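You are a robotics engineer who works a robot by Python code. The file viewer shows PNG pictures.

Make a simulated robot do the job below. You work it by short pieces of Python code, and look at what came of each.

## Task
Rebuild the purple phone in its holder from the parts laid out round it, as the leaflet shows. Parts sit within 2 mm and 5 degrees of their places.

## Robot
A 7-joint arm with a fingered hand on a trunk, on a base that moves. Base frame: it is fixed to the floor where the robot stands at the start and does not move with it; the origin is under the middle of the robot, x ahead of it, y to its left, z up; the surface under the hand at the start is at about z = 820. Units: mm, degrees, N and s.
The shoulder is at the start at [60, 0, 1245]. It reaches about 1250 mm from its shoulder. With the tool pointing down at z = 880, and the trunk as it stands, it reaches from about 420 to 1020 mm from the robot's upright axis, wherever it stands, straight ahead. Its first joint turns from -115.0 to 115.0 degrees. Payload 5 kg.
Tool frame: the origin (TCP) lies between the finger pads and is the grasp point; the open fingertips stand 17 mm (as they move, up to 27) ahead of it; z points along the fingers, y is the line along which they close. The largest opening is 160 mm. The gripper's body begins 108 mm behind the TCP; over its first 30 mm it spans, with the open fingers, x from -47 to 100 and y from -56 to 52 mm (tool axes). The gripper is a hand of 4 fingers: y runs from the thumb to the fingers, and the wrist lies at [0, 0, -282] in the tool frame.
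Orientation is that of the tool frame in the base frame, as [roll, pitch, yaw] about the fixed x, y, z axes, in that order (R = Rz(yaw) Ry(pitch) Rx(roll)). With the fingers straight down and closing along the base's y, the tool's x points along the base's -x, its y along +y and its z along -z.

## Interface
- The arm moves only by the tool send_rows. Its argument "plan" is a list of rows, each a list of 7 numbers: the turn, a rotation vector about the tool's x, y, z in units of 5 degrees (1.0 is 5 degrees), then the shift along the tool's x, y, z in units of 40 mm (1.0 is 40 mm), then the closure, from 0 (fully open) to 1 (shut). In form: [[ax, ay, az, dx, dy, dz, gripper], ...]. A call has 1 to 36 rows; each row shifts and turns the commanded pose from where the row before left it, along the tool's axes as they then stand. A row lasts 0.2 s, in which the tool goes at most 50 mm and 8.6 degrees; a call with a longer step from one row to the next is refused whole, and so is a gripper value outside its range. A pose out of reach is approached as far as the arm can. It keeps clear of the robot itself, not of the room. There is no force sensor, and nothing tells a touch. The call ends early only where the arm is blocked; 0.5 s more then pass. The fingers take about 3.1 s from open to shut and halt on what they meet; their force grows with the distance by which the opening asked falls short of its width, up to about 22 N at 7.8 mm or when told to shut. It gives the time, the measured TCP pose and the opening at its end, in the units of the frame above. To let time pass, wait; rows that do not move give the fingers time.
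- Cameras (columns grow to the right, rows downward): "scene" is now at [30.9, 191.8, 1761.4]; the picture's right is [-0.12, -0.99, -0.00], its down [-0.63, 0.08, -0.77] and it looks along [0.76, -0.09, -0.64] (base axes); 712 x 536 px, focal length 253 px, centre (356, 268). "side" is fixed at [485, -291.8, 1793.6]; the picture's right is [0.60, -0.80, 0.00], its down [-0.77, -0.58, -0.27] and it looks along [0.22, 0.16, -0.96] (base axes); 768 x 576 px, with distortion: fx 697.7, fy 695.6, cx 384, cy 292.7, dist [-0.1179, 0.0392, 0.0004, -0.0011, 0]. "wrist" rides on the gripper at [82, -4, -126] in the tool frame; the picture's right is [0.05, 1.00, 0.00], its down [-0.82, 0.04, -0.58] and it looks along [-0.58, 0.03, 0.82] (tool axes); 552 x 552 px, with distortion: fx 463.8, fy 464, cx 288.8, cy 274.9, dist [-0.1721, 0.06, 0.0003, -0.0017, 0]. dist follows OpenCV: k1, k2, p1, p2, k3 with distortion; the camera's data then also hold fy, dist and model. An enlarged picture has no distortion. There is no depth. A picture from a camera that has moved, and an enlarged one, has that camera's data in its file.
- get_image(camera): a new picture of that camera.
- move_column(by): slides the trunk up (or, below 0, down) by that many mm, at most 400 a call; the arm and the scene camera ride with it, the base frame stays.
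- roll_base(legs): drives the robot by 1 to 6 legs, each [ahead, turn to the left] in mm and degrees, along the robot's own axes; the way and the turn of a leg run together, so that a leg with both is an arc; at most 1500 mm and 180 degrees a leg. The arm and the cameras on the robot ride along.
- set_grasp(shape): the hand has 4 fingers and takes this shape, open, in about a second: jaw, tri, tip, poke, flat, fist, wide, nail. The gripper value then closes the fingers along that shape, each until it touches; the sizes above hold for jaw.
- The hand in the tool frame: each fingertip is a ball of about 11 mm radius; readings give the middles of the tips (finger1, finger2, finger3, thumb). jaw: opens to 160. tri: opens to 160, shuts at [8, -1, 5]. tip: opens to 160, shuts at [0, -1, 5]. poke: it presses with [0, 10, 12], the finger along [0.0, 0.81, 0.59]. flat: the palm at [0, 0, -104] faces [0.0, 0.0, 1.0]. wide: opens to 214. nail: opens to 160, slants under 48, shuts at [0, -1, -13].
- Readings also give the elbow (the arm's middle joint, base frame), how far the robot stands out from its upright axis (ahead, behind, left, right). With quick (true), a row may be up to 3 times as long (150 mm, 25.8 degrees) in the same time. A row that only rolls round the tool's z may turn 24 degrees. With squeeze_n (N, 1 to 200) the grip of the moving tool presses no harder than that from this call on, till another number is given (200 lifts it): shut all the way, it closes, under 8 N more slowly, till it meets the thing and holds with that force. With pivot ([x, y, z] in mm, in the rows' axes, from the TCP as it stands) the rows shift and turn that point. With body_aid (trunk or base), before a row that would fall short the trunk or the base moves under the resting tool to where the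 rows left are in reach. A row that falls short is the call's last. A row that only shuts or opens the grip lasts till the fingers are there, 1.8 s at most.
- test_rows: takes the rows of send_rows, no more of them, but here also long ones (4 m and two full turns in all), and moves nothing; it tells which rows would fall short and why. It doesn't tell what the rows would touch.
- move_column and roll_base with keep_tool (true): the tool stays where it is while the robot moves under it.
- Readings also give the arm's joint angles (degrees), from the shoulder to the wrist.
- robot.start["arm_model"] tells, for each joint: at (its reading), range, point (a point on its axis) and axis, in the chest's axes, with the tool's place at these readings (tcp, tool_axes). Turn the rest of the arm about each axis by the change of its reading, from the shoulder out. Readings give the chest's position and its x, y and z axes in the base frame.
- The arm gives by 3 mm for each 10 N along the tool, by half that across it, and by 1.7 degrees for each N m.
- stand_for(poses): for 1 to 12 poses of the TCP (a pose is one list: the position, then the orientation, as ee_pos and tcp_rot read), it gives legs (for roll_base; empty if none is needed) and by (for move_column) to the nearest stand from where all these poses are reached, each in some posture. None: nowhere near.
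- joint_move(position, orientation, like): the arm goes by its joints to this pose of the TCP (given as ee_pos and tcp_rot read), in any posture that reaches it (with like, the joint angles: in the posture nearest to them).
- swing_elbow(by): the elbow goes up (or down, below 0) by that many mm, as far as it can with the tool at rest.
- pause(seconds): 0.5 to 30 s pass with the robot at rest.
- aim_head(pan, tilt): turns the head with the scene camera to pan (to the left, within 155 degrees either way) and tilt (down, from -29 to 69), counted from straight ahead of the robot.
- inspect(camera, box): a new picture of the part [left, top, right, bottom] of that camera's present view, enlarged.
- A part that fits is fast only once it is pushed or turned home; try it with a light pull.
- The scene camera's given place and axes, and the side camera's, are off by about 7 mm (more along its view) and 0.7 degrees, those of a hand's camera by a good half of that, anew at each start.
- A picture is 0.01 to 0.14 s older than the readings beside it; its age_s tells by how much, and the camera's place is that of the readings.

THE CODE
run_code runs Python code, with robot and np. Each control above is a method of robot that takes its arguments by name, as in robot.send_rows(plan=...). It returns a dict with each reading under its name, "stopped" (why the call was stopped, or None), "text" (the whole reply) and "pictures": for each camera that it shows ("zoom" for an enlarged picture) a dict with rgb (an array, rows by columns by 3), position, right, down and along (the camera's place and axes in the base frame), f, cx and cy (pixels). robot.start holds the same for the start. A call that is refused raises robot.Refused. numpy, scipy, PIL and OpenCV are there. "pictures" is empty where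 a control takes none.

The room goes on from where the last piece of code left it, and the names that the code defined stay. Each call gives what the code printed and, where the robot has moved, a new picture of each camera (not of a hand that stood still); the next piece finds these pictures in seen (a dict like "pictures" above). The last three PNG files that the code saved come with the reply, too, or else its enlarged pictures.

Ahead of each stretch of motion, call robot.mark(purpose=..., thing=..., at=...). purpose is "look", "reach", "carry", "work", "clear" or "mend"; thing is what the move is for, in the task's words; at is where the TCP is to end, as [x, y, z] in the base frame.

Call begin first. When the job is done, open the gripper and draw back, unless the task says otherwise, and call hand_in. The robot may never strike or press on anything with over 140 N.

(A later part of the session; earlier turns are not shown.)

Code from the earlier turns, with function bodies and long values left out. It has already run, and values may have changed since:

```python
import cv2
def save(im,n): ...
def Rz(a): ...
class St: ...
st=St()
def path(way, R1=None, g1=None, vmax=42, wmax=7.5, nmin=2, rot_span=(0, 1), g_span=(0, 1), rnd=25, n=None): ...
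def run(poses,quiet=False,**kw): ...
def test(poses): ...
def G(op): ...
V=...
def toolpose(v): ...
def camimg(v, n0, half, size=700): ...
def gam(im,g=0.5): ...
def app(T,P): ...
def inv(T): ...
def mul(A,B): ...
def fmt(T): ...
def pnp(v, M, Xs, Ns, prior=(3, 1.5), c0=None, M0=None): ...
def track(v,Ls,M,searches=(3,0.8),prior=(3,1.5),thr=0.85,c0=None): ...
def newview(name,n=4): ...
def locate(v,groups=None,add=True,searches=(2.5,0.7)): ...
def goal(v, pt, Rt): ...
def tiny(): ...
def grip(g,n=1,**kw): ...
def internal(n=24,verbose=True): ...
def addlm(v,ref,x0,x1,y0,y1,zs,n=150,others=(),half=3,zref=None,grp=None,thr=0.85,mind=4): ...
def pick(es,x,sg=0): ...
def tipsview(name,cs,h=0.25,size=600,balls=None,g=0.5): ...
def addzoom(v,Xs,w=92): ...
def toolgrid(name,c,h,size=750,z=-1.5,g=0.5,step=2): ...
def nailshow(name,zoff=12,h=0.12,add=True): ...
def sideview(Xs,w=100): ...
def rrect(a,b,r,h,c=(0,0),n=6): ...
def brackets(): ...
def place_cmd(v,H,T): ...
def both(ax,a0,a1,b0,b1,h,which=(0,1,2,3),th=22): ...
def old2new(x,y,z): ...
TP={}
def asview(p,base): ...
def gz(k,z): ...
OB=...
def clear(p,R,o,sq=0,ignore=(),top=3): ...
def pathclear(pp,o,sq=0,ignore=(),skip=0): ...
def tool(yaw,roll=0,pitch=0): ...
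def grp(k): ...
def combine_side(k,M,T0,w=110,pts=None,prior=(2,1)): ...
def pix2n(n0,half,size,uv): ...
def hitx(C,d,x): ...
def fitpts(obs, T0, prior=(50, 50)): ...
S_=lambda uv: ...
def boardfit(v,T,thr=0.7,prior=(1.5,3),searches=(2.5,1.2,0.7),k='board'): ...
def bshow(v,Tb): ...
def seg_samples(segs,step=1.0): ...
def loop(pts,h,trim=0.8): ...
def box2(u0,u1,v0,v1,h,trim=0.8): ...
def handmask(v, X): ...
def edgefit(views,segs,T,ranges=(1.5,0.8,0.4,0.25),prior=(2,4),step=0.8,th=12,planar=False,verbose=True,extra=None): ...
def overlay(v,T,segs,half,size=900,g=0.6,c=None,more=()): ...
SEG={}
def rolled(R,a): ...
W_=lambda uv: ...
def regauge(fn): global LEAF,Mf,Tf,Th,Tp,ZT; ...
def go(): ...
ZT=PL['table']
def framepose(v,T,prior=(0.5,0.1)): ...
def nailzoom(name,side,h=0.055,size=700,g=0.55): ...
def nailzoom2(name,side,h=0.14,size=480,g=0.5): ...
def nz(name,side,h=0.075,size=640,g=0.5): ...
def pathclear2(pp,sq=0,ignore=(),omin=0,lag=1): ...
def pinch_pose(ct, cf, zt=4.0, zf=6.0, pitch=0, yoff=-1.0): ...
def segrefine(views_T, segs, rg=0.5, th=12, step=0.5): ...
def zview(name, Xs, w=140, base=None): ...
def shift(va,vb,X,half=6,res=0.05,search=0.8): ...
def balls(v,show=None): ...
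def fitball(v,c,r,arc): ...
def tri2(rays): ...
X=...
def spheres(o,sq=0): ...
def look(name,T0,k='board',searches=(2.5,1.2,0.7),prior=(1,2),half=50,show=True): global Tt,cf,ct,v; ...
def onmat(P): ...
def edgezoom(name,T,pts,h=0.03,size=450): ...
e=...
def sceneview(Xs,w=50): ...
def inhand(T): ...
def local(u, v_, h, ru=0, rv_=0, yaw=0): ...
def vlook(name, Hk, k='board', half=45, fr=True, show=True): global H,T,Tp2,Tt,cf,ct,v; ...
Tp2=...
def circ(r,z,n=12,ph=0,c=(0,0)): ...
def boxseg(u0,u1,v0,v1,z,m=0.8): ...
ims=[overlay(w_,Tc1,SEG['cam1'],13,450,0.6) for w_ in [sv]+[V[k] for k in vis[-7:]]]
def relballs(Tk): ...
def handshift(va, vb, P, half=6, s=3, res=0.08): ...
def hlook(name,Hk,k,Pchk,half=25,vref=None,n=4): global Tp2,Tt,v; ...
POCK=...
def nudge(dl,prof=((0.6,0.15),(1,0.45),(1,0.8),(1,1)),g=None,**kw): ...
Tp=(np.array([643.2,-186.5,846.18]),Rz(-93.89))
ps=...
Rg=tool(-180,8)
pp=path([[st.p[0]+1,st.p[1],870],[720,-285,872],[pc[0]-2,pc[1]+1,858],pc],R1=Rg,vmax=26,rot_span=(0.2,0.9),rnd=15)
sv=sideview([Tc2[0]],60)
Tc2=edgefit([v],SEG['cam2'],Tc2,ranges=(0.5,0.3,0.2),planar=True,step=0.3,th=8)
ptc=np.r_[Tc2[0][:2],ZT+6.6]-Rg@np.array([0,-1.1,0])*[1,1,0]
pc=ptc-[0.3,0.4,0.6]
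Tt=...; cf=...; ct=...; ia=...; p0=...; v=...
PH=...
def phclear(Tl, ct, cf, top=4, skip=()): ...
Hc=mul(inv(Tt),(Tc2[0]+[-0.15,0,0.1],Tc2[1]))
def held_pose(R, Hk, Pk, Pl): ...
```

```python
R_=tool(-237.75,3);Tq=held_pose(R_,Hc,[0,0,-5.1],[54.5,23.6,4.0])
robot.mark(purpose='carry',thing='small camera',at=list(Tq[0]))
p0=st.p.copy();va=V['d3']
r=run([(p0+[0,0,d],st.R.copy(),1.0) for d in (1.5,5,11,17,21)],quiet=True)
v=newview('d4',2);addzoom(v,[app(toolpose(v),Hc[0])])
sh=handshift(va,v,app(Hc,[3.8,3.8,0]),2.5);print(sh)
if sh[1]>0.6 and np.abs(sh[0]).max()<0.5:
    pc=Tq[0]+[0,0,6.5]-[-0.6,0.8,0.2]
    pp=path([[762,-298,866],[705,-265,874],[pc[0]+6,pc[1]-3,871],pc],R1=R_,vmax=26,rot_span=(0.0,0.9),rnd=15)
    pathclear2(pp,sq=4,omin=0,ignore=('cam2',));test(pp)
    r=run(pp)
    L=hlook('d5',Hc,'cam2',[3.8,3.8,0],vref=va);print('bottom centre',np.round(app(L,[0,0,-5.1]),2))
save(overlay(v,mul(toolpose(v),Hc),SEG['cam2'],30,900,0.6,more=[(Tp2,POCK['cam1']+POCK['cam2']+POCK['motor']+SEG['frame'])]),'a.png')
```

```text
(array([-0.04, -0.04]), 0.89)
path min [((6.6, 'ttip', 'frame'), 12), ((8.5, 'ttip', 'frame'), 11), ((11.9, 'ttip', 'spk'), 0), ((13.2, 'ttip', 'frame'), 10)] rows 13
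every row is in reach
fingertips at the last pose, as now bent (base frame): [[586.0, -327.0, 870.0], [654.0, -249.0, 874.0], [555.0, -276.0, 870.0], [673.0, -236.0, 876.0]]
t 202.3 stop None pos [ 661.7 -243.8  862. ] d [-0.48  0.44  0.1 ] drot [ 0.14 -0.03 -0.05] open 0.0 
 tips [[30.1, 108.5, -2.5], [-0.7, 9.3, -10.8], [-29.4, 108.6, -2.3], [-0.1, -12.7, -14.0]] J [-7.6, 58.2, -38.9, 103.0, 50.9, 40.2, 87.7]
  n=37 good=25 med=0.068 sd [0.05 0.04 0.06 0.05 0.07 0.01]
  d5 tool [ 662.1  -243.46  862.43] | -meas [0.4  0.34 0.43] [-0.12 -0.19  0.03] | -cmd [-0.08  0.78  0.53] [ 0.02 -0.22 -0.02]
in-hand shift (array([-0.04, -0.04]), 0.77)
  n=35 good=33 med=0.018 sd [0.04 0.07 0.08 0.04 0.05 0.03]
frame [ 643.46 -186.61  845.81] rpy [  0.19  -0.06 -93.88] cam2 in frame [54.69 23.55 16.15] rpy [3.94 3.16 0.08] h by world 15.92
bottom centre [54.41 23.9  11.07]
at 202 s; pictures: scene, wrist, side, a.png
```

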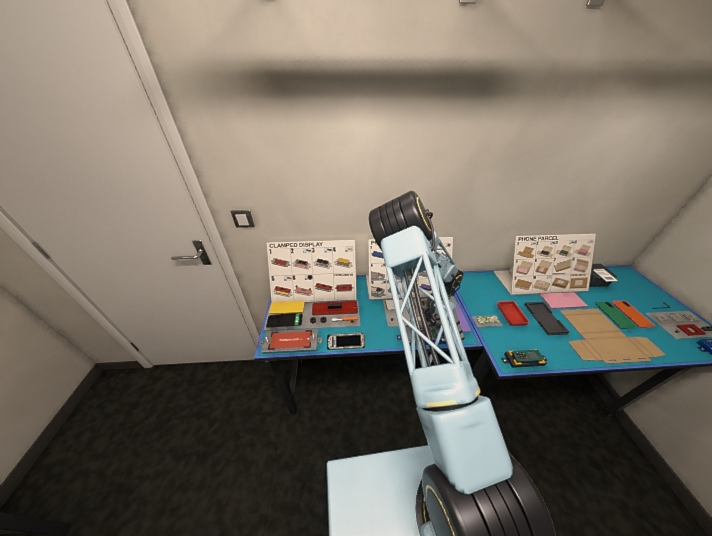

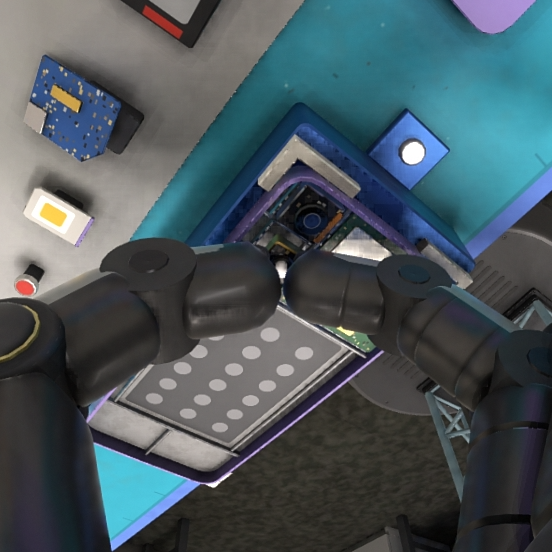

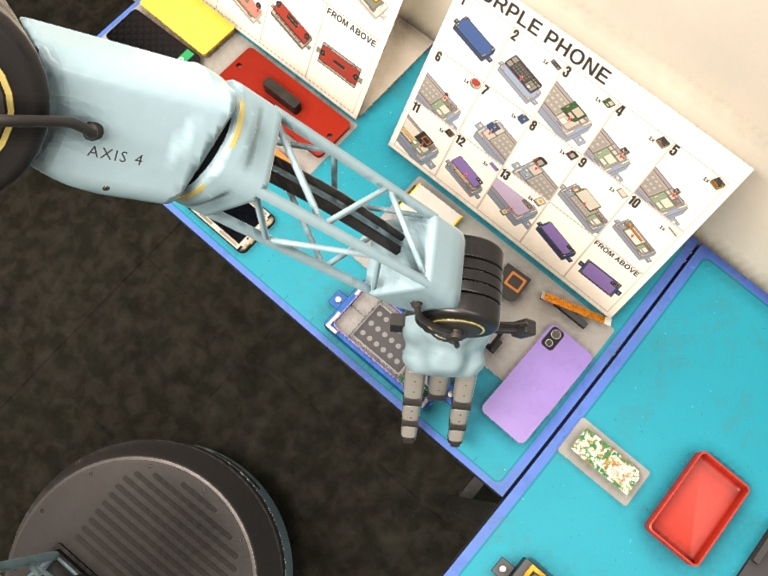

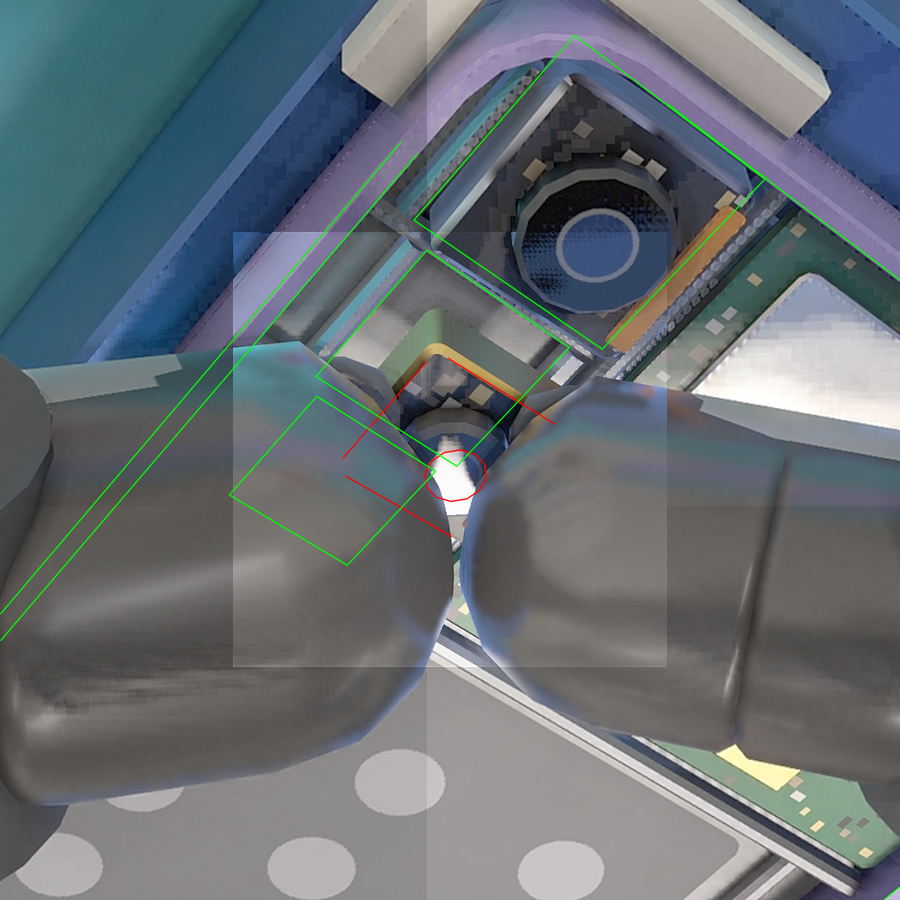

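```python
r=nudge([0.05,-0.25,-5.0],prof=((0.6,0.2),(1,0.55),(1,0.85),(1,1)))
L=hlook('d6',Hc,'cam2',[3.8,3.8,0],vref=va,n=3);B=app(L,[0,0,-5.1]);print('bottom centre',np.round(B,2))
if abs(B[0]-54.5)<0.4 and abs(B[1]-23.6)<0.4:
    r=nudge([0,0,3.9-B[2]],prof=((1,0.5),(1,0.9),(1,1)))
    L=hlook('d7',Hc,'cam2',[3.8,3.8,0],vref=va,n=3);B=app(L,[0,0,-5.1]);print('bottom centre',np.round(B,2))
save(overlay(v,mul(toolpose(v),Hc),SEG['cam2'],20,700,0.6,more=[(Tp2,POCK['cam1']+POCK['cam2']+POCK['motor']+SEG['frame'])]),'a.png')
```

```text
t 203.3 stop None pos [ 661.9 -244.   856.3] d [-0.03  0.27 -0.6 ] drot [ 0.14 -0.03 -0.05] open 0.0 
 tips [[30.1, 108.5, -2.5], [-0.7, 9.3, -10.8], [-29.4, 108.6, -2.3], [-0.1, -12.7, -14.0]] J [-7.4, 58.6, -38.5, 102.8, 51.2, 39.8, 87.6]
  n=36 good=23 med=0.082 sd [0.04 0.03 0.05 0.05 0.06 0.01]
  d6 tool [ 661.96 -243.31  857.1 ] | -meas [0.06 0.69 0.8 ] [-0.03 -0.03  0.13] | -cmd [0.03 0.96 0.2 ] [ 0.1  -0.06  0.08]
in-hand shift (array([-0.04, -0.04]), 0.78)
  n=36 good=36 med=0.013 sd [0.04 0.06 0.07 0.04 0.04 0.03]
frame [ 643.5  -186.77  846.15] rpy [  0.11   0.01 -93.83] cam2 in frame [54.39 23.26 10.58] rpy [3.86 3.17 0.12] h by world 10.59
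bottom centre [54.11 23.61  5.49]
t 204.3 stop None pos [ 661.9 -244.1  855.9] d [-0.03  0.17  0.59] drot [ 0.14 -0.03 -0.05] open 0.0 
 tips [[30.1, 108.5, -2.5], [-0.7, 9.3, -10.8], [-29.4, 108.6, -2.3], [-0.1, -12.7, -14.0]] J [-7.3, 58.6, -38.5, 102.8, 51.2, 39.8, 87.5]
  n=36 good=23 med=0.094 sd [0.03 0.03 0.05 0.05 0.06 0.01]
  d7 tool [ 662.04 -243.48  856.68] | -meas [0.14 0.62 0.78] [-0.06 -0.06  0.13] | -cmd [0.11 0.79 1.37] [ 0.08 -0.09  0.08]
in-hand shift (array([-0.12, -0.04]), 0.82)
  n=37 good=37 med=0.014 sd [0.04 0.06 0.06 0.04 0.04 0.03]
frame [ 643.54 -186.78  846.13] rpy [  0.12  -0.   -93.83] cam2 in frame [54.55 23.33 10.16] rpy [3.88 3.16 0.13] h by world 10.16
bottom centre [54.27 23.67  5.08]
at 204 s; pictures: scene, wrist, side, a.png
```

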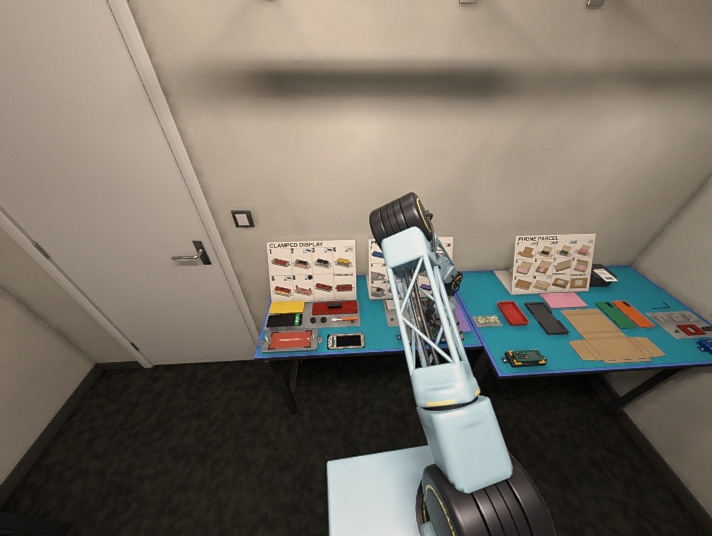

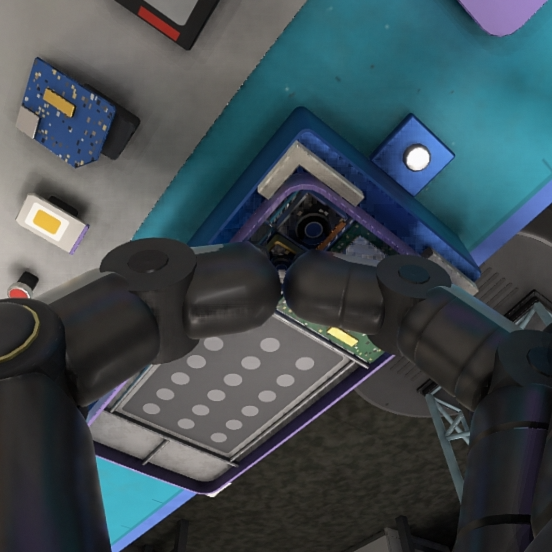

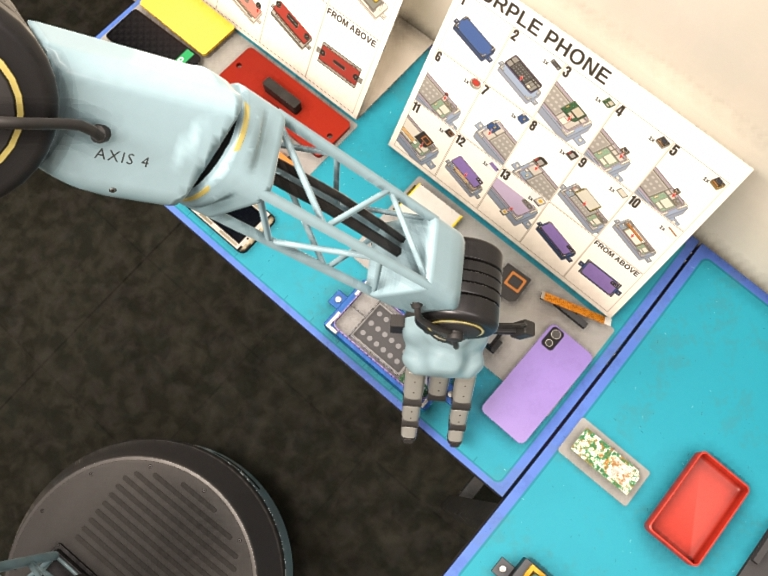

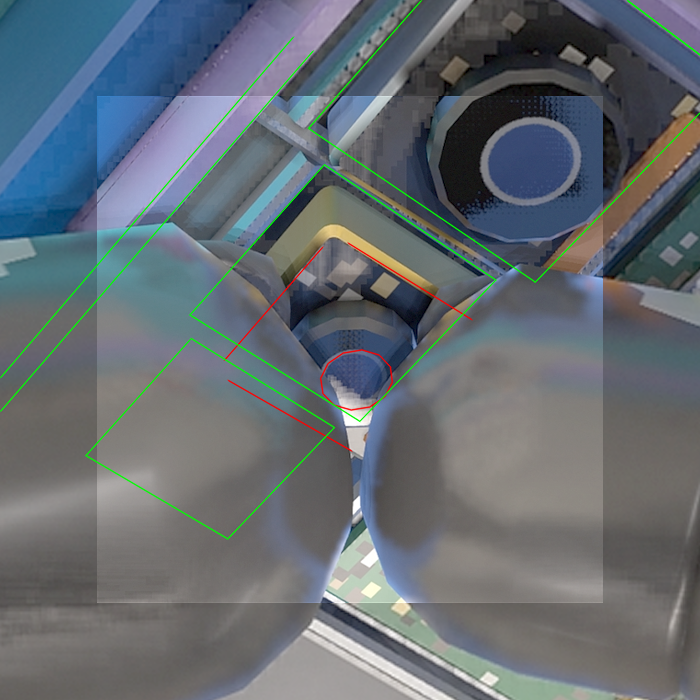

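```python
Tp=(np.array([643.5,-186.75,846.18]),Rz(-93.84))
r=nudge([0.2,0,-1.2],prof=((1,0.6),(1,1)))
L=hlook('d8',Hc,'cam2',[3.8,3.8,0],vref=va,n=3);B=app(L,[0,0,-5.1]);print('bottom centre',np.round(B,2));ct,cf=balls(v)
robot.mark(purpose='clear',thing='small camera',at=list(st.p+[0,0,18]))
p0=st.p.copy()
r=run([(p0+[0,0,0.01*k],st.R.copy(),G(7)) for k in range(1,4)]+[(p0+[0,0,d],st.R.copy(),G(o)) for d,o in ((2,7),(6,7),(12,10.5),(17,10.5),(19,10.5))])
v=newview('d9');locate(v,add=False);Tt=toolpose(v);Tp2=framepose(v,Tp);addzoom(v,[app(Tp,[52,23,7])])
SEG['cam2']=boxseg(-5.55,5.55,-5.55,5.55,0,1.0)[1:]+circ(2.05,3.05)
T=edgefit([v],SEG['cam2'],mul(Tp2,local(54.5,23.6,7.5)),ranges=(0.6,0.3,0.2),planar=True,step=0.3,th=6);print(fmt(mul(inv(Tp2),T)))
save(overlay(v,T,SEG['cam2'],22,800,0.6,more=[(Tp2,POCK['motor'])]),'a.png')
```

```text
t 204.9 stop None pos [ 661.  -243.8  854.2] d [-0.92  0.67  0.09] drot [ 0.14 -0.03 -0.05] open 0.0 
 tips [[30.1, 108.5, -2.5], [-0.2, 10.2, -11.6], [-29.4, 108.6, -2.3], [0.2, -14.7, -14.6]] J [-7.2, 58.8, -38.4, 102.7, 51.3, 39.8, 87.5]
  n=36 good=22 med=0.094 sd [0.03 0.03 0.04 0.05 0.05 0.01]
  d8 tool [ 662.13 -244.03  855.02] | -meas [ 1.13 -0.23  0.82] [-0.05 -0.02  0.14] | -cmd [0.22 0.43 0.92] [ 0.09 -0.05  0.09]
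in-hand shift (array([-0.28,  0.44]), 0.73)
  n=37 good=37 med=0.014 sd [0.04 0.06 0.06 0.03 0.04 0.03]
frame [ 643.56 -186.8   846.14] rpy [  0.1   -0.02 -93.82] cam2 in frame [55.09 23.41  8.48] rpy [3.86 3.19 0.12] h by world 8.51
bottom centre [54.81 23.75  3.4 ]
  thumb [  0.   -13.91 -13.36] read [  0.2 -14.7 -14.6] finger [  0.    10.2  -11.24] read [ -0.2  10.2 -11.6]
t 207.8 stop None pos [ 662.  -242.3  871.6] d [ 0.08  2.17 -1.51] drot [ 0.14 -0.03 -0.05] open 11.0 
 tips [[29.7, 117.4, -9.4], [0.0, 15.8, -10.9], [-29.9, 123.9, -13.7], [0.1, -17.6, -13.9]] J [-7.9, 57.3, -39.4, 103.3, 50.1, 40.8, 88.2]
  n=37 good=24 med=0.100 sd [0.05 0.05 0.05 0.06 0.07 0.01]
  d9 tool [ 661.63 -243.29  872.97] | -meas [-0.37 -0.99  1.37] [-0.15 -0.06  0.12] | -cmd [-0.28  1.18 -0.14] [-0.01 -0.09  0.07]
  n=30 good=30 med=0.018 sd [0.05 0.07 0.08 0.05 0.05 0.04]
  edgefit n [105] inl [86] sd [0.02 0.02 2.   4.   4.   0.3 ]
[54.34 23.46  7.5 ] rpy [-0.   -0.01 -3.28]
at 208 s; pictures: scene, wrist, side, a.png
```

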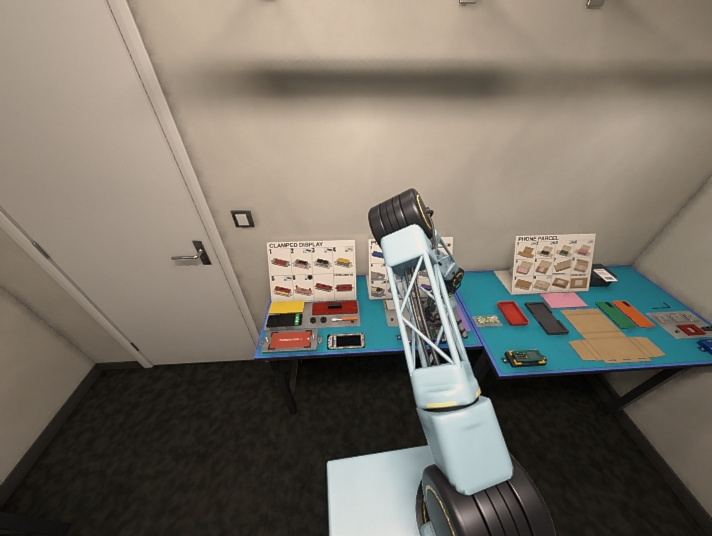

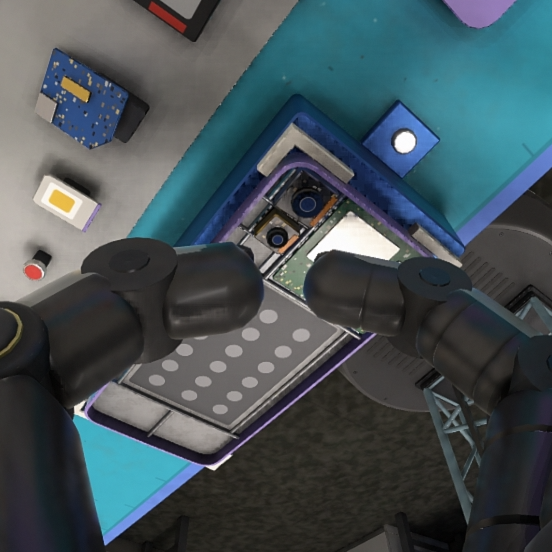

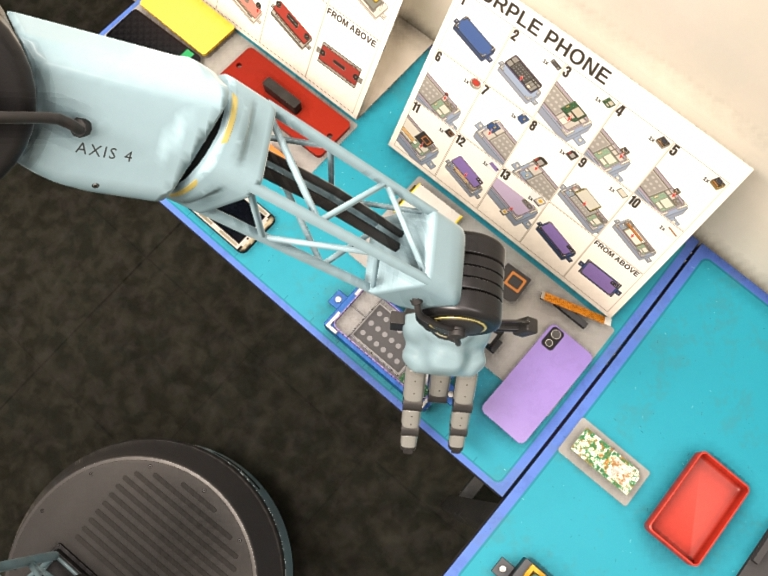

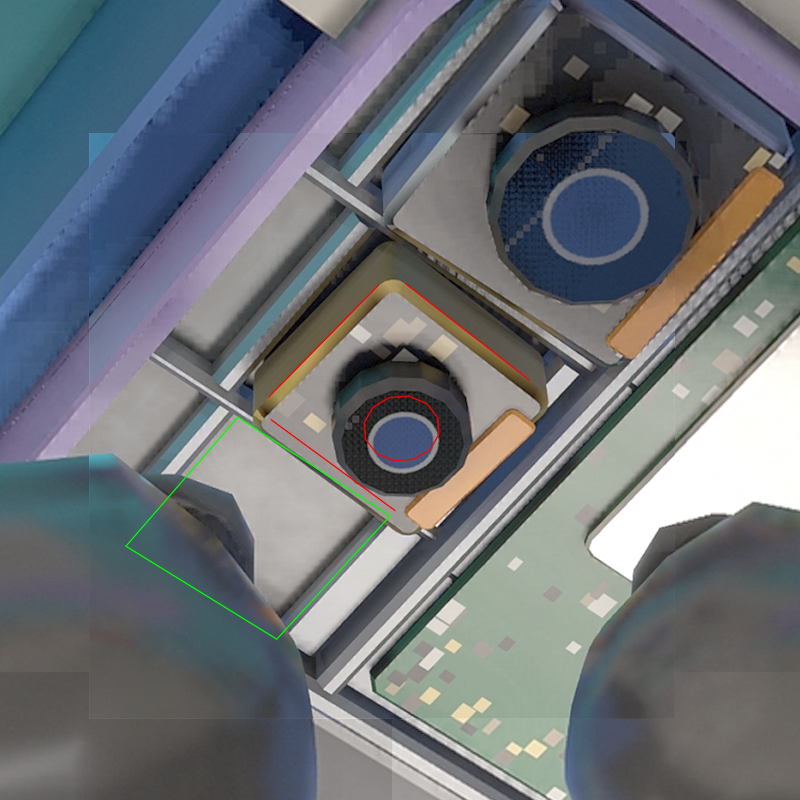

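```python
Tm=(np.array([733.4,-159.7,ZT+12.9]),Rz(-90))
SEG['motor']=circ(3.7,0,16)
vs_=[V[k] for k in ('b34','b41','c1','d9','d5')]
Tm=edgefit(vs_,SEG['motor'],Tm,ranges=(0.8,0.5,0.3),prior=(2,0.01),step=0.4);print(fmt(Tm))
save(np.hstack([overlay(w_,Tm,SEG['motor']+circ(5,-0.3,16)+circ(5,-3,16),9,380,0.7) for w_ in vs_]),'a.png')
```

```text
edgefit n [30, 32, 3, 48, 48] inl [17, 14, 0, 31, 35] sd [0.03 0.03 0.04 0.01 0.01 0.01]
[ 733.11 -159.57  833.05] rpy [  0.   0. -90.]
at 208 s; pictures: a.png
```

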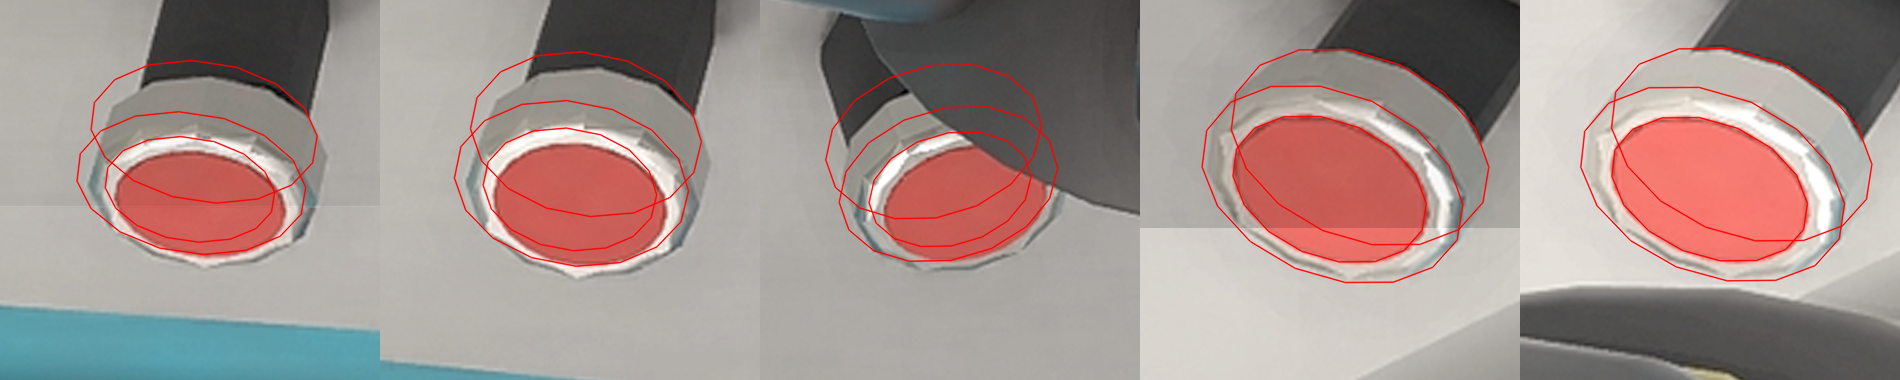

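```python
def blob(w_,X,half,test_):
    im,f=camimg(w_,w_.nrm(X),half/np.linalg.norm(X-w_.C),300);m=test_(im.astype(float))
    n_,lab,stt,cen=cv2.connectedComponentsWithStats(m.astype(np.uint8));k=1+stt[1:,4].argmax()
    return w_.nrm(X)+(cen[k]-149.5)*2*half/np.linalg.norm(X-w_.C)/300
red=lambda a:(a[...,0]>1.55*a[...,1])&(a[...,0]>1.55*a[...,2])&(a[...,0]>60)
rays=[(w_.C,w_.ray(blob(w_,Tm[0],7,red))) for w_ in [V[k] for k in ('b34','b41','d9','d5','w1','b21')]+[V['side']]]
X,e=tri2(rays);print(X,X[2]-ZT,e)
Tm=(X,Rz(-90));TP['motor']=Tm
OB.pop('cam2');Rg=tool(-176,4)
ptc=np.r_[Tm[0][:2],X[2]-3.3]-Rg@np.array([0,-1.1,0])*[1,1,0]
print(clear(ptc,Rg,9,top=5,ignore=('motor',)),clear(ptc,Rg,2,sq=4,top=5,ignore=('motor',)))
robot.mark(purpose='reach',thing='red motor',at=list(ptc))
pc=ptc+[0,-0.5,16]
pp=path([[700,-200,876],[pc[0]-3,pc[1]-4,864],pc],R1=Rg,vmax=26,rot_span=(0,0.9),rnd=15)
pathclear2(pp,ignore=());test(pp)
r=run(pp)
v=newview('m1');locate(v);Tt=toolpose(v);ct,cf=balls(v);addzoom(v,[Tm[0]])
print('motor here',v.onz(blob(v,Tm[0],7,red),Tm[0][2]))
sv=sideview([app(Tp,[58,20,6])],45)
save(np.hstack([overlay(v,Tm,SEG['motor']+circ(4.75,-0.5,16),14,600),overlay(sv,mul(Tp,local(54.5,23.6,7.5)),SEG['cam2'],14,600,0.8),overlay(V['d9'],mul(Tp2,local(54.5,23.6,7.5)),SEG['cam2'],14,600,0.6)]),'a.png')
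```

```text
Traceback (most recent call last):
  File "code163", line 6, in <module>
    rays=[(w_.C,w_.ray(blob(w_,Tm[0],7,red))) for w_ in [V[k] for k in ('b34','b41','d9','d5','w1','b21')]+[V['side']]]
                       ~~~~^^^^^^^^^^^^^^^^
  File "code163", line 3, in blob
    n_,lab,stt,cen=cv2.connectedComponentsWithStats(m.astype(np.uint8));k=1+stt[1:,4].argmax()
                                                                            ~~~~~~~~~~~~~~~~^^
ValueError: attempt to get argmax of an empty sequence
at 208 s; pictures: none, as the robot has not moved
```

```python
rays=[]
for k in ('b34','b41','d9','d5','w1','b21','side'):
    try: rays.append((V[k].C,V[k].ray(blob(V[k],Tm[0],7,red))))
    except ValueError: print('skip',k)
X,e=tri2(rays);print(X,X[2]-ZT,e)
assert max(e)<0.6 and abs(X[2]-ZT-12.9)<0.7
Tm=(X,Rz(-90));TP['motor']=Tm
OB.pop('cam2');Rg=tool(-176,4)
ptc=np.r_[Tm[0][:2],X[2]-3.3]-Rg@np.array([0,-1.1,0])*[1,1,0]
print(clear(ptc,Rg,9,top=5,ignore=('motor',)),clear(ptc,Rg,2,sq=4,top=5,ignore=('motor',)))
robot.mark(purpose='reach',thing='red motor',at=list(ptc))
pc=ptc+[0,-0.5,16]
pp=path([[700,-200,876],[pc[0]-3,pc[1]-4,864],pc],R1=Rg,vmax=26,rot_span=(0,0.9),rnd=15)
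pathclear2(pp,ignore=());test(pp)
r=run(pp)
v=newview('m1');locate(v);Tt=toolpose(v);ct,cf=balls(v);addzoom(v,[Tm[0]])
print('motor here',v.onz(blob(v,Tm[0],7,red),Tm[0][2]))
sv=sideview([app(Tp,[58,20,6])],45)
save(np.hstack([overlay(v,Tm,SEG['motor']+circ(4.75,-0.5,16),14,600),overlay(sv,mul(Tp,local(54.5,23.6,7.5)),SEG['cam2'],14,600,0.8),overlay(V['d9'],mul(Tp2,local(54.5,23.6,7.5)),SEG['cam2'],14,600,0.6)]),'a.png')
```

```text
skip b21
[ 732.98912668 -160.14564382  833.67441831] 13.38295670483626 [0.01, 0.02, 0.02, 0.04, 0.01, 0.03]
[(3.1, 'tk', 'st2'), (3.7, 'spare', 'spk'), (5.2, 'fk', 'sim'), (7.3, 'ftip', 'sim'), (9.8, 'tk', 'table')] [(-3.6, 'spare', 'spk'), (3.1, 'spare', 'sub'), (3.6, 'tk', 'st2'), (6.7, 'fk', 'sim'), (7.6, 'spare', 'table')]
path min [((15.3, 'ttip', 'motor'), 13), ((16.7, 'ttip', 'motor'), 12), ((17.6, 'ttip', 'frame'), 0), ((18.0, 'ttip', 'frame'), 1)] rows 14
every row is in reach
fingertips at the last pose, as now bent (base frame): [[771.0, -276.0, 864.0], [734.0, -177.0, 859.0], [711.0, -286.0, 869.0], [731.0, -143.0, 859.0]]
t 210.9 stop None pos [ 733.8 -161.5  846.5] d [0.73 0.24 0.13] drot [ 0.1   0.01 -0.2 ] open 11.1 
 tips [[30.4, 123.7, -15.1], [0.0, 15.8, -10.9], [-30.2, 124.9, -14.7], [0.1, -17.6, -13.9]] J [-7.5, 56.9, -26.8, 97.8, 35.6, 32.7, 47.5]
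  n=12 good=9 med=0.041 sd [0.05 0.04 0.09 0.08 0.16 0.05]
  m1 tool [ 733.6  -161.15  847.17] | -meas [-0.2   0.35  0.67] [-0.09  0.32 -0.15] | -cmd [0.53 0.59 0.8 ] [ 0.01  0.32 -0.35]
  thumb [  0.   -18.78 -14.11] read [  0.1 -17.6 -13.9] finger [  0.    16.54 -11.1 ] read [  0.   15.8 -10.9]
motor here [ 733.13015625 -160.09418603  833.67441831]
at 211 s; pictures: scene, wrist, side, a.png
```

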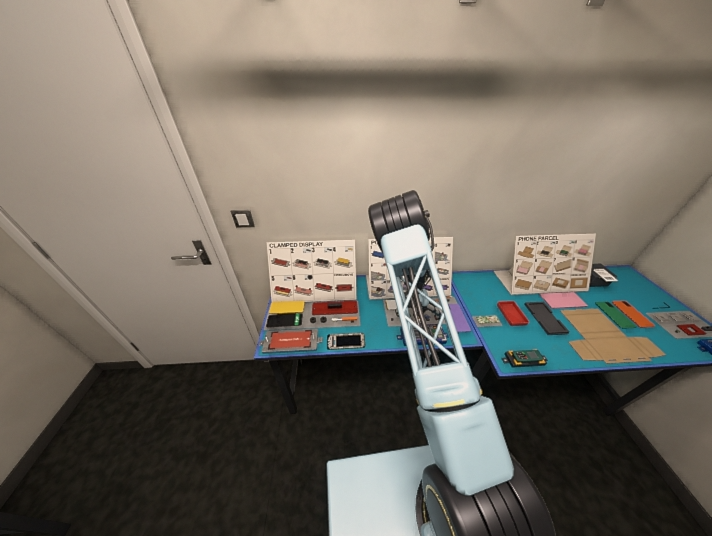

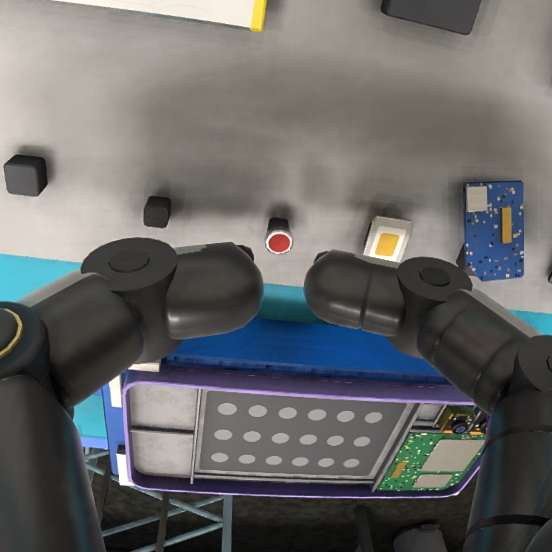

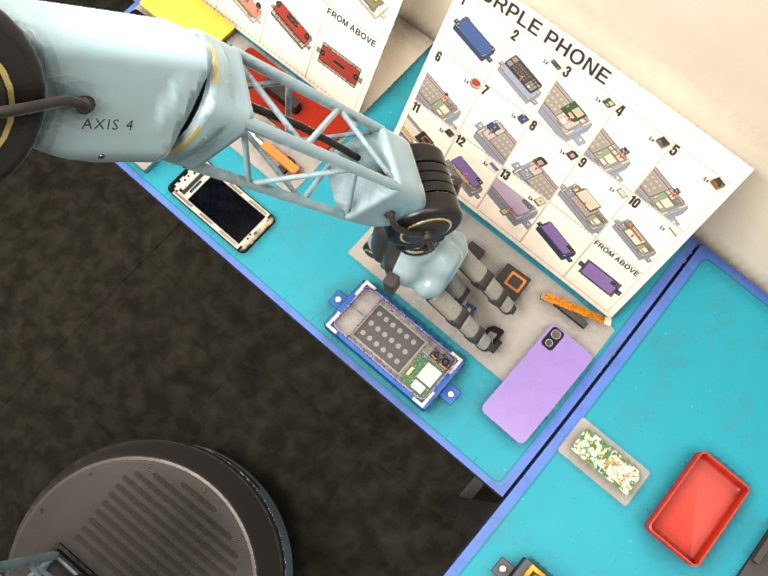

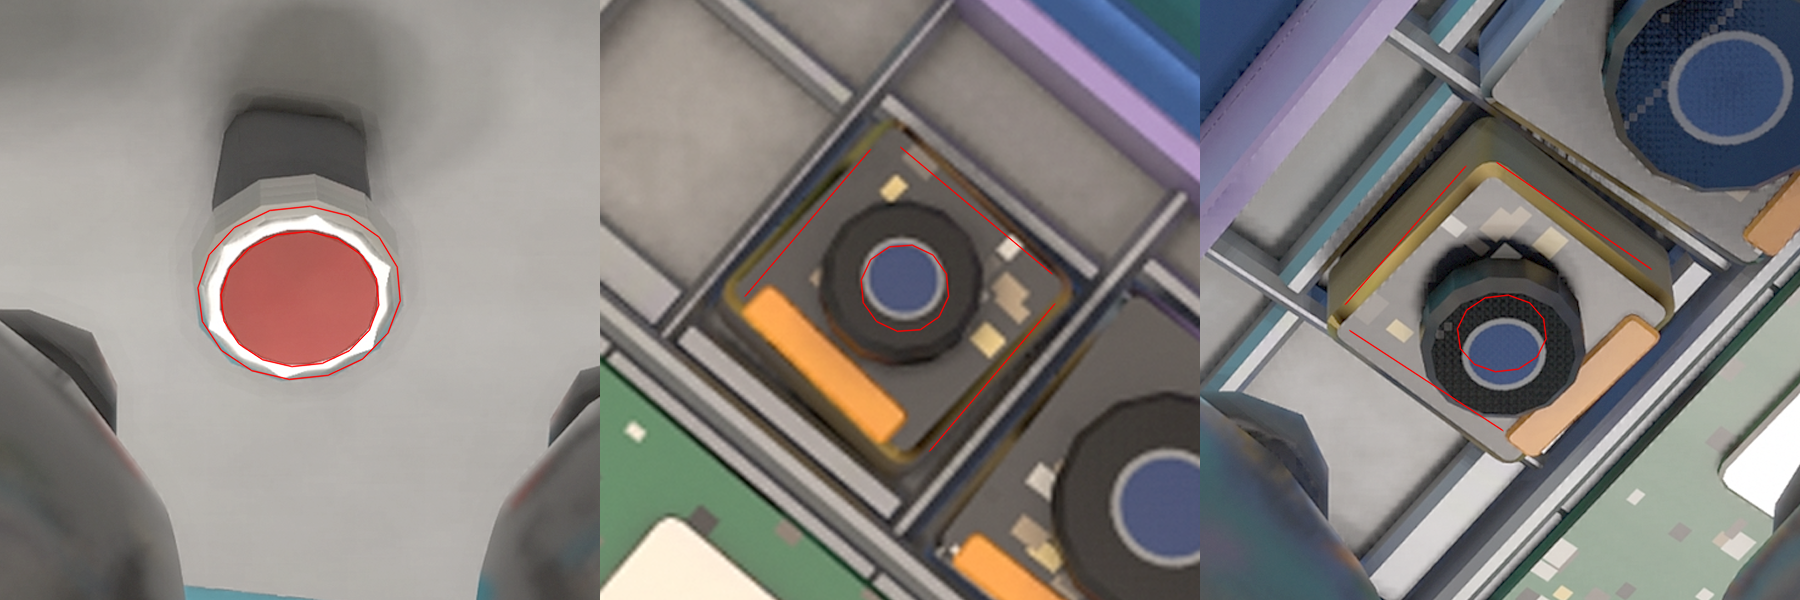

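```python
def featmatch(vs,X0,half,test_):
    rays=[(w_.C,w_.ray(blob(w_,X0,half,test_))) for w_ in vs];return tri2(rays)
blue=lambda a:(a[...,2]>1.3*a[...,0])&(a[...,2]>75)&(a[...,2]>1.15*a[...,1])
orange=lambda a:(a[...,0]>1.7*a[...,2])&(a[...,0]>140)&(a[...,0]>1.3*a[...,1])
addzoom(v,[app(Tp,[60,23,8])]);Tpm=framepose(v,Tp);print(fmt(Tpm))
sv=sideview([app(Tp,[58,20,6])],45)
def ringfit(w_,X0,r0):
    # centre of the bright lens ring seen in one view, on the level of X0
    Tq=edgefit([w_],circ(r0,0,16),(np.array(X0),np.eye(3)),ranges=(0.7,0.3,0.15),planar=True,step=0.25,th=8,verbose=False);return Tq[0]
for nm,P_,h_,t_ in (('lens2',[54.0,23.7,10.7],2.6,blue),('strip2',[54.2,18.8,8.3],6,orange),('strip1',[70.6,16.7,8.3],7.5,orange)):
    X,e=featmatch([sv,V['d9']],app(Tp,P_),h_,t_);print(nm,np.round(app(inv(Tp),X),2),e)
X,e=featmatch([V['d1'],V['d2']],app(Tc2,[0,0,3]),2.6,blue);print('on mat lens',np.round(app(inv(Tc2),X),2),e)
print('on mat strip',np.round(app(inv(Tc2),V['d1'].onz(blob(V['d1'],app(Tc2,[0,-4.8,0.8]),6,orange),Tc2[0][2]+0.6)),2))
ims=[]
for h in (7.3,8.3):
    ims.append(np.hstack([gam(w_.ortho(652,676,-266,-230,846.18+h,16,0),g_) for w_,g_ in ((sv,0.8),(V['d9'],0.6),(v,0.6))]))
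save(np.vstack(ims),'a.png')
```

```text
n=42 good=41 med=0.015 sd [0.05 0.01 0.04 0.03 0.03 0.03]
[ 643.82 -186.45  846.77] rpy [ -0.24  -0.08 -93.91]
lens2 [54.42 23.26 13.71] [0.09, 0.09]
strip2 [54.01 18.49  9.75] [0.1, 0.1]
strip1 [68.99 16.95 11.79] [1.94, 1.94]
Traceback (most recent call last):
  File "code165", line 12, in <module>
    X,e=featmatch([V['d1'],V['d2']],app(Tc2,[0,0,3]),2.6,blue);print('on mat lens',np.round(app(inv(Tc2),X),2),e)
        ~~~~~~~~~^^^^^^^^^^^^^^^^^^^^^^^^^^^^^^^^^^^^^^^^^^^^^
  File "code165", line 2, in featmatch
    rays=[(w_.C,w_.ray(blob(w_,X0,half,test_))) for w_ in vs];return tri2(rays)
                       ~~~~^^^^^^^^^^^^^^^^^^
  File "code163", line 3, in blob
    n_,lab,stt,cen=cv2.connectedComponentsWithStats(m.astype(np.uint8));k=1+stt[1:,4].argmax()
                                                                            ~~~~~~~~~~~~~~~~^^
ValueError: attempt to get argmax of an empty sequence
at 211 s; pictures: 2043_zoom.png, 2044_zoom.png
```

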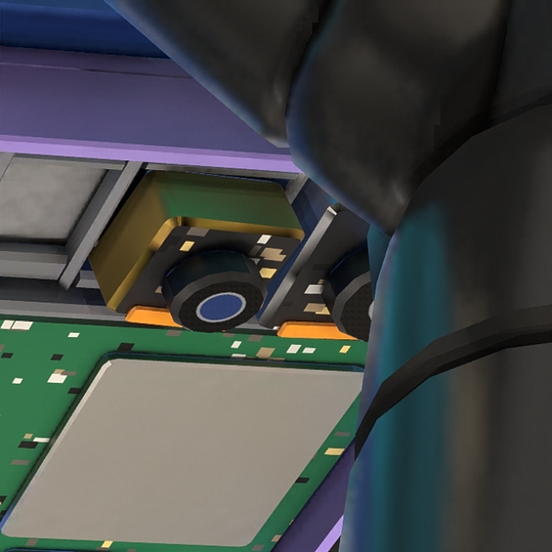

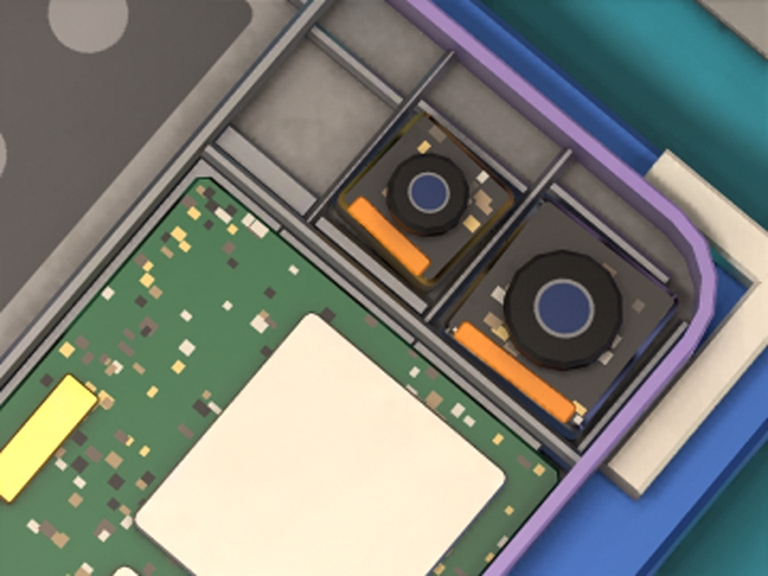

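```python
import copy
def inframe(w_,Tq=None):
    # copy of a view, moved so that the frame it sees lies at Tp
    Tq=framepose(w_,Tp) if Tq is None else Tq;M=mul(Tp,inv(Tq));w2=copy.copy(w_);w2.C=app(M,w_.C);w2.R=M[1]@w_.R;return w2
sv=sideview([app(Tp,[58,20,6]),app(Tp,[-10,0,3])],60)
vs_=[sv,inframe(V['d9']),inframe(v)]
SEG['cam2f']=boxseg(-5.35,5.35,-5.35,5.35,0,1.0)[1:]+circ(2.05,3.05)
best=None
for h0 in (7.5,8.3,9.1,9.9):
    T=edgefit(vs_,circ(2.05,0,16),(app(Tp,[54.3,23.6,h0+3.05]),Tp[1]),ranges=(0.6,0.3,0.15),prior=(2,3),step=0.25,th=8);print(h0,fmt(mul(inv(Tp),T)))
T1=edgefit(vs_[:2],circ(2.85,0,16),(app(Tp,[70.6,23.7,10.6]),Tp[1]),ranges=(0.6,0.3,0.15),prior=(2,1),step=0.25,th=8);print('cam1 lens',fmt(mul(inv(Tp),T1)))
ims=[]
for h in (7.5,9.2):
    ims.append(np.hstack([overlay(w_,mul(Tp,local(54.2,23.6,h)),SEG['cam2f'],12,560,0.7,c=app(Tp,[54.3,23.6,8.5])) for w_ in vs_]))
save(np.vstack(ims),'a.png')
```

```text
n=30 good=30 med=0.018 sd [0.05 0.07 0.08 0.05 0.05 0.04]
  n=42 good=41 med=0.015 sd [0.05 0.01 0.04 0.03 0.03 0.03]
  edgefit n [41, 42, 0] inl [30, 30, 0] sd [0.02 0.03 0.07 2.05 1.81 2.49]
7.5 [54.2  23.6  11.26] rpy [-0.96 -0.12 -0.14]
  edgefit n [42, 39, 0] inl [32, 31, 0] sd [0.02 0.03 0.06 1.48 1.98 2.39]
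8.3 [54.26 23.47 11.89] rpy [ 2.53 -3.81 -0.39]
  edgefit n [42, 41, 0] inl [33, 31, 0] sd [0.02 0.03 0.06 1.48 1.95 2.39]
9.1 [54.26 23.47 11.89] rpy [ 2.56 -3.83 -0.41]
  edgefit n [42, 41, 0] inl [33, 32, 0] sd [0.02 0.03 0.06 1.48 1.95 2.38]
9.9 [54.26 23.47 11.89] rpy [ 2.6  -3.81 -0.35]
  edgefit n [54, 56] inl [36, 41] sd [0.02 0.02 0.06 0.82 0.91 0.93]
cam1 lens [70.41 23.54 10.76] rpy [ 0.74 -0.65 -0.03]
at 211 s; pictures: a.png
```

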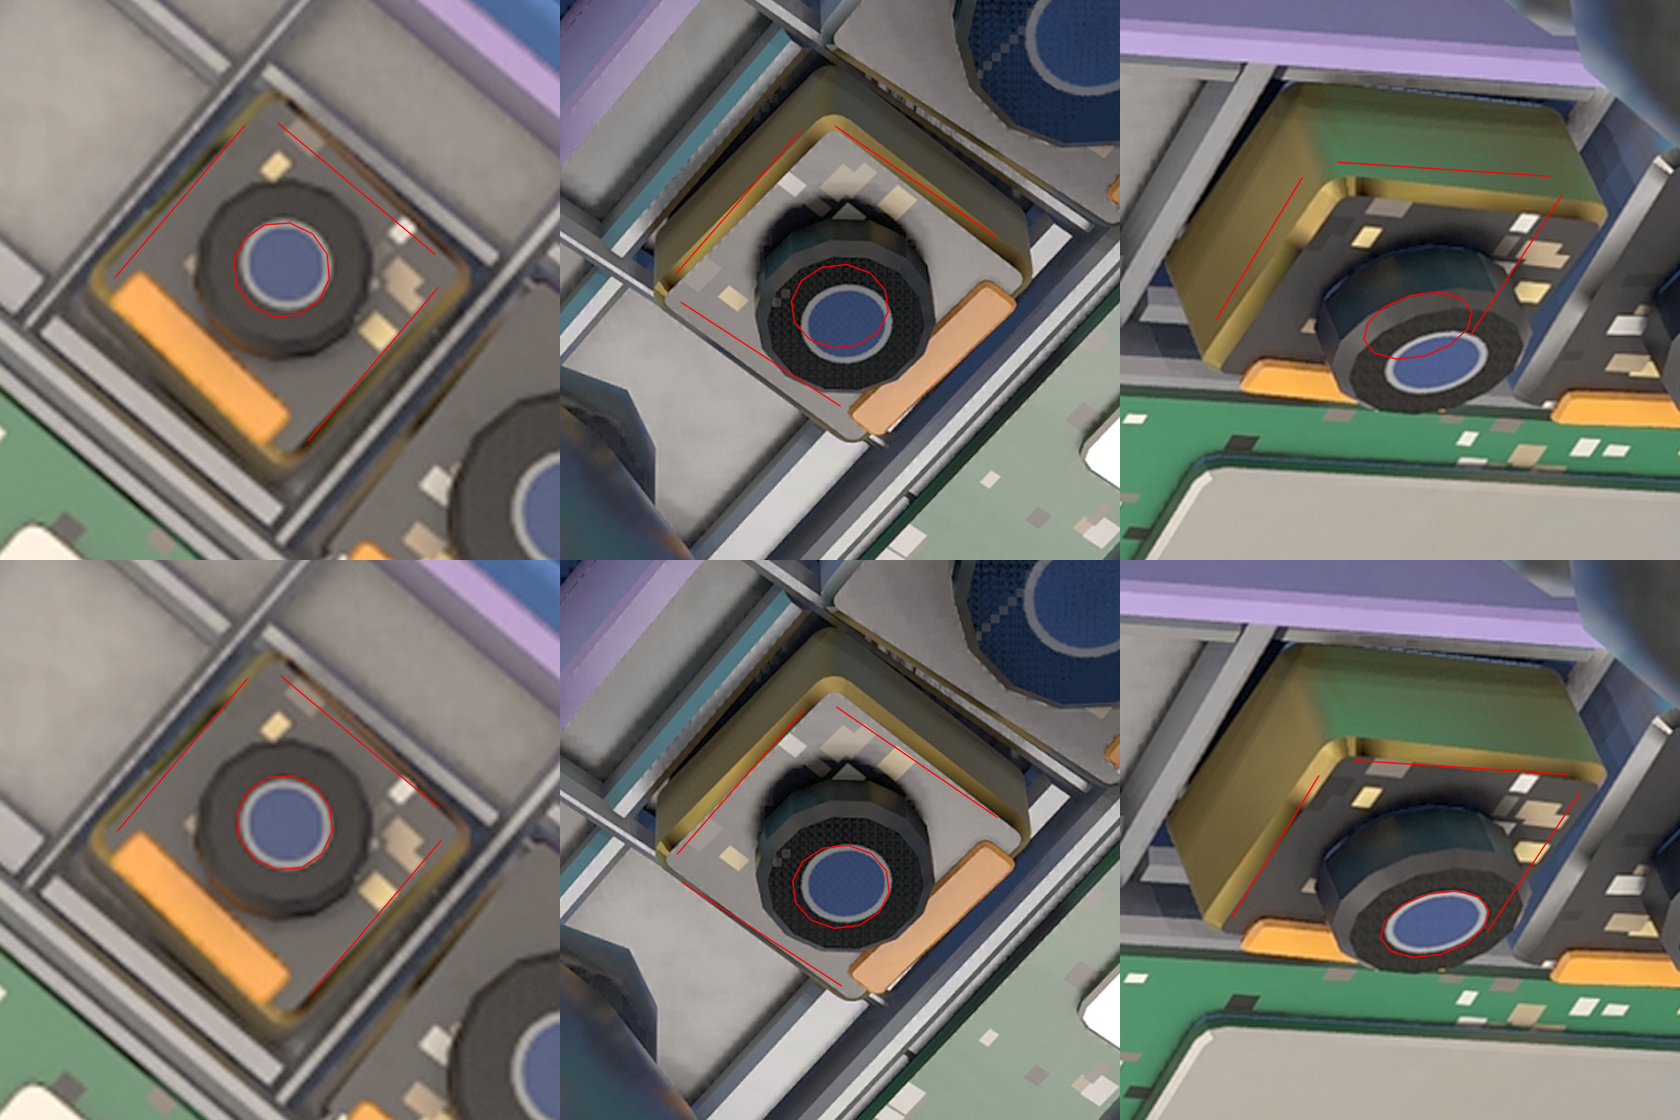

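```python
_hm=handmask
def nomask(fn):
    global handmask
    handmask=lambda v,X:np.zeros(len(X),bool)
    try: return fn()
    finally: handmask=_hm
# refine the model on the mat view first
S0=boxseg(-5.3,5.3,-5.3,5.3,0,1.0)[1:]+circ(2.05,3.05)+boxseg(-4.7,4.7,-5.9,-4.1,0.75,0.4)[0:1]+boxseg(-4.7,4.7,-5.9,-4.1,0.75,0.4)[2:3]
T=mul(Tp,local(54.2,23.6,9.0,-4,3,-3))
T=nomask(lambda:edgefit(vs_,S0[:-2],T,ranges=(0.5,0.3,0.15),prior=(2,8),step=0.25,th=6));Lq=mul(inv(Tp),T);print(fmt(Lq))
print(np.round(app(Lq,np.array([[5.8,5.8,-5.1],[5.8,-5.8,-5.1],[-5.8,-5.8,-5.1],[-5.8,5.8,-5.1]])),2))
S1=S0+boxseg(-5.8,5.8,-5.8,5.8,-5.1,0.8)
save(np.vstack([np.hstack([overlay(w_,T,S1,11,600,0.7) for w_ in vs_]),np.hstack([overlay(w_,Tc2,S1,11,600,0.7) for w_ in (V['d1'],V['d2'],V['d3'])])]),'a.png')
```

```text
edgefit n [133, 123, 132] inl [119, 65, 98] sd [0.01 0.01 0.02 0.23 0.29 0.21]
[54.1  23.81  9.18] rpy [ 1.92  1.97 -2.93]
[[60.03 29.48  4.08]
 [59.42 17.9   3.7 ]
 [47.84 18.5   4.1 ]
 [48.45 30.07  4.48]]
at 211 s; pictures: a.png
```

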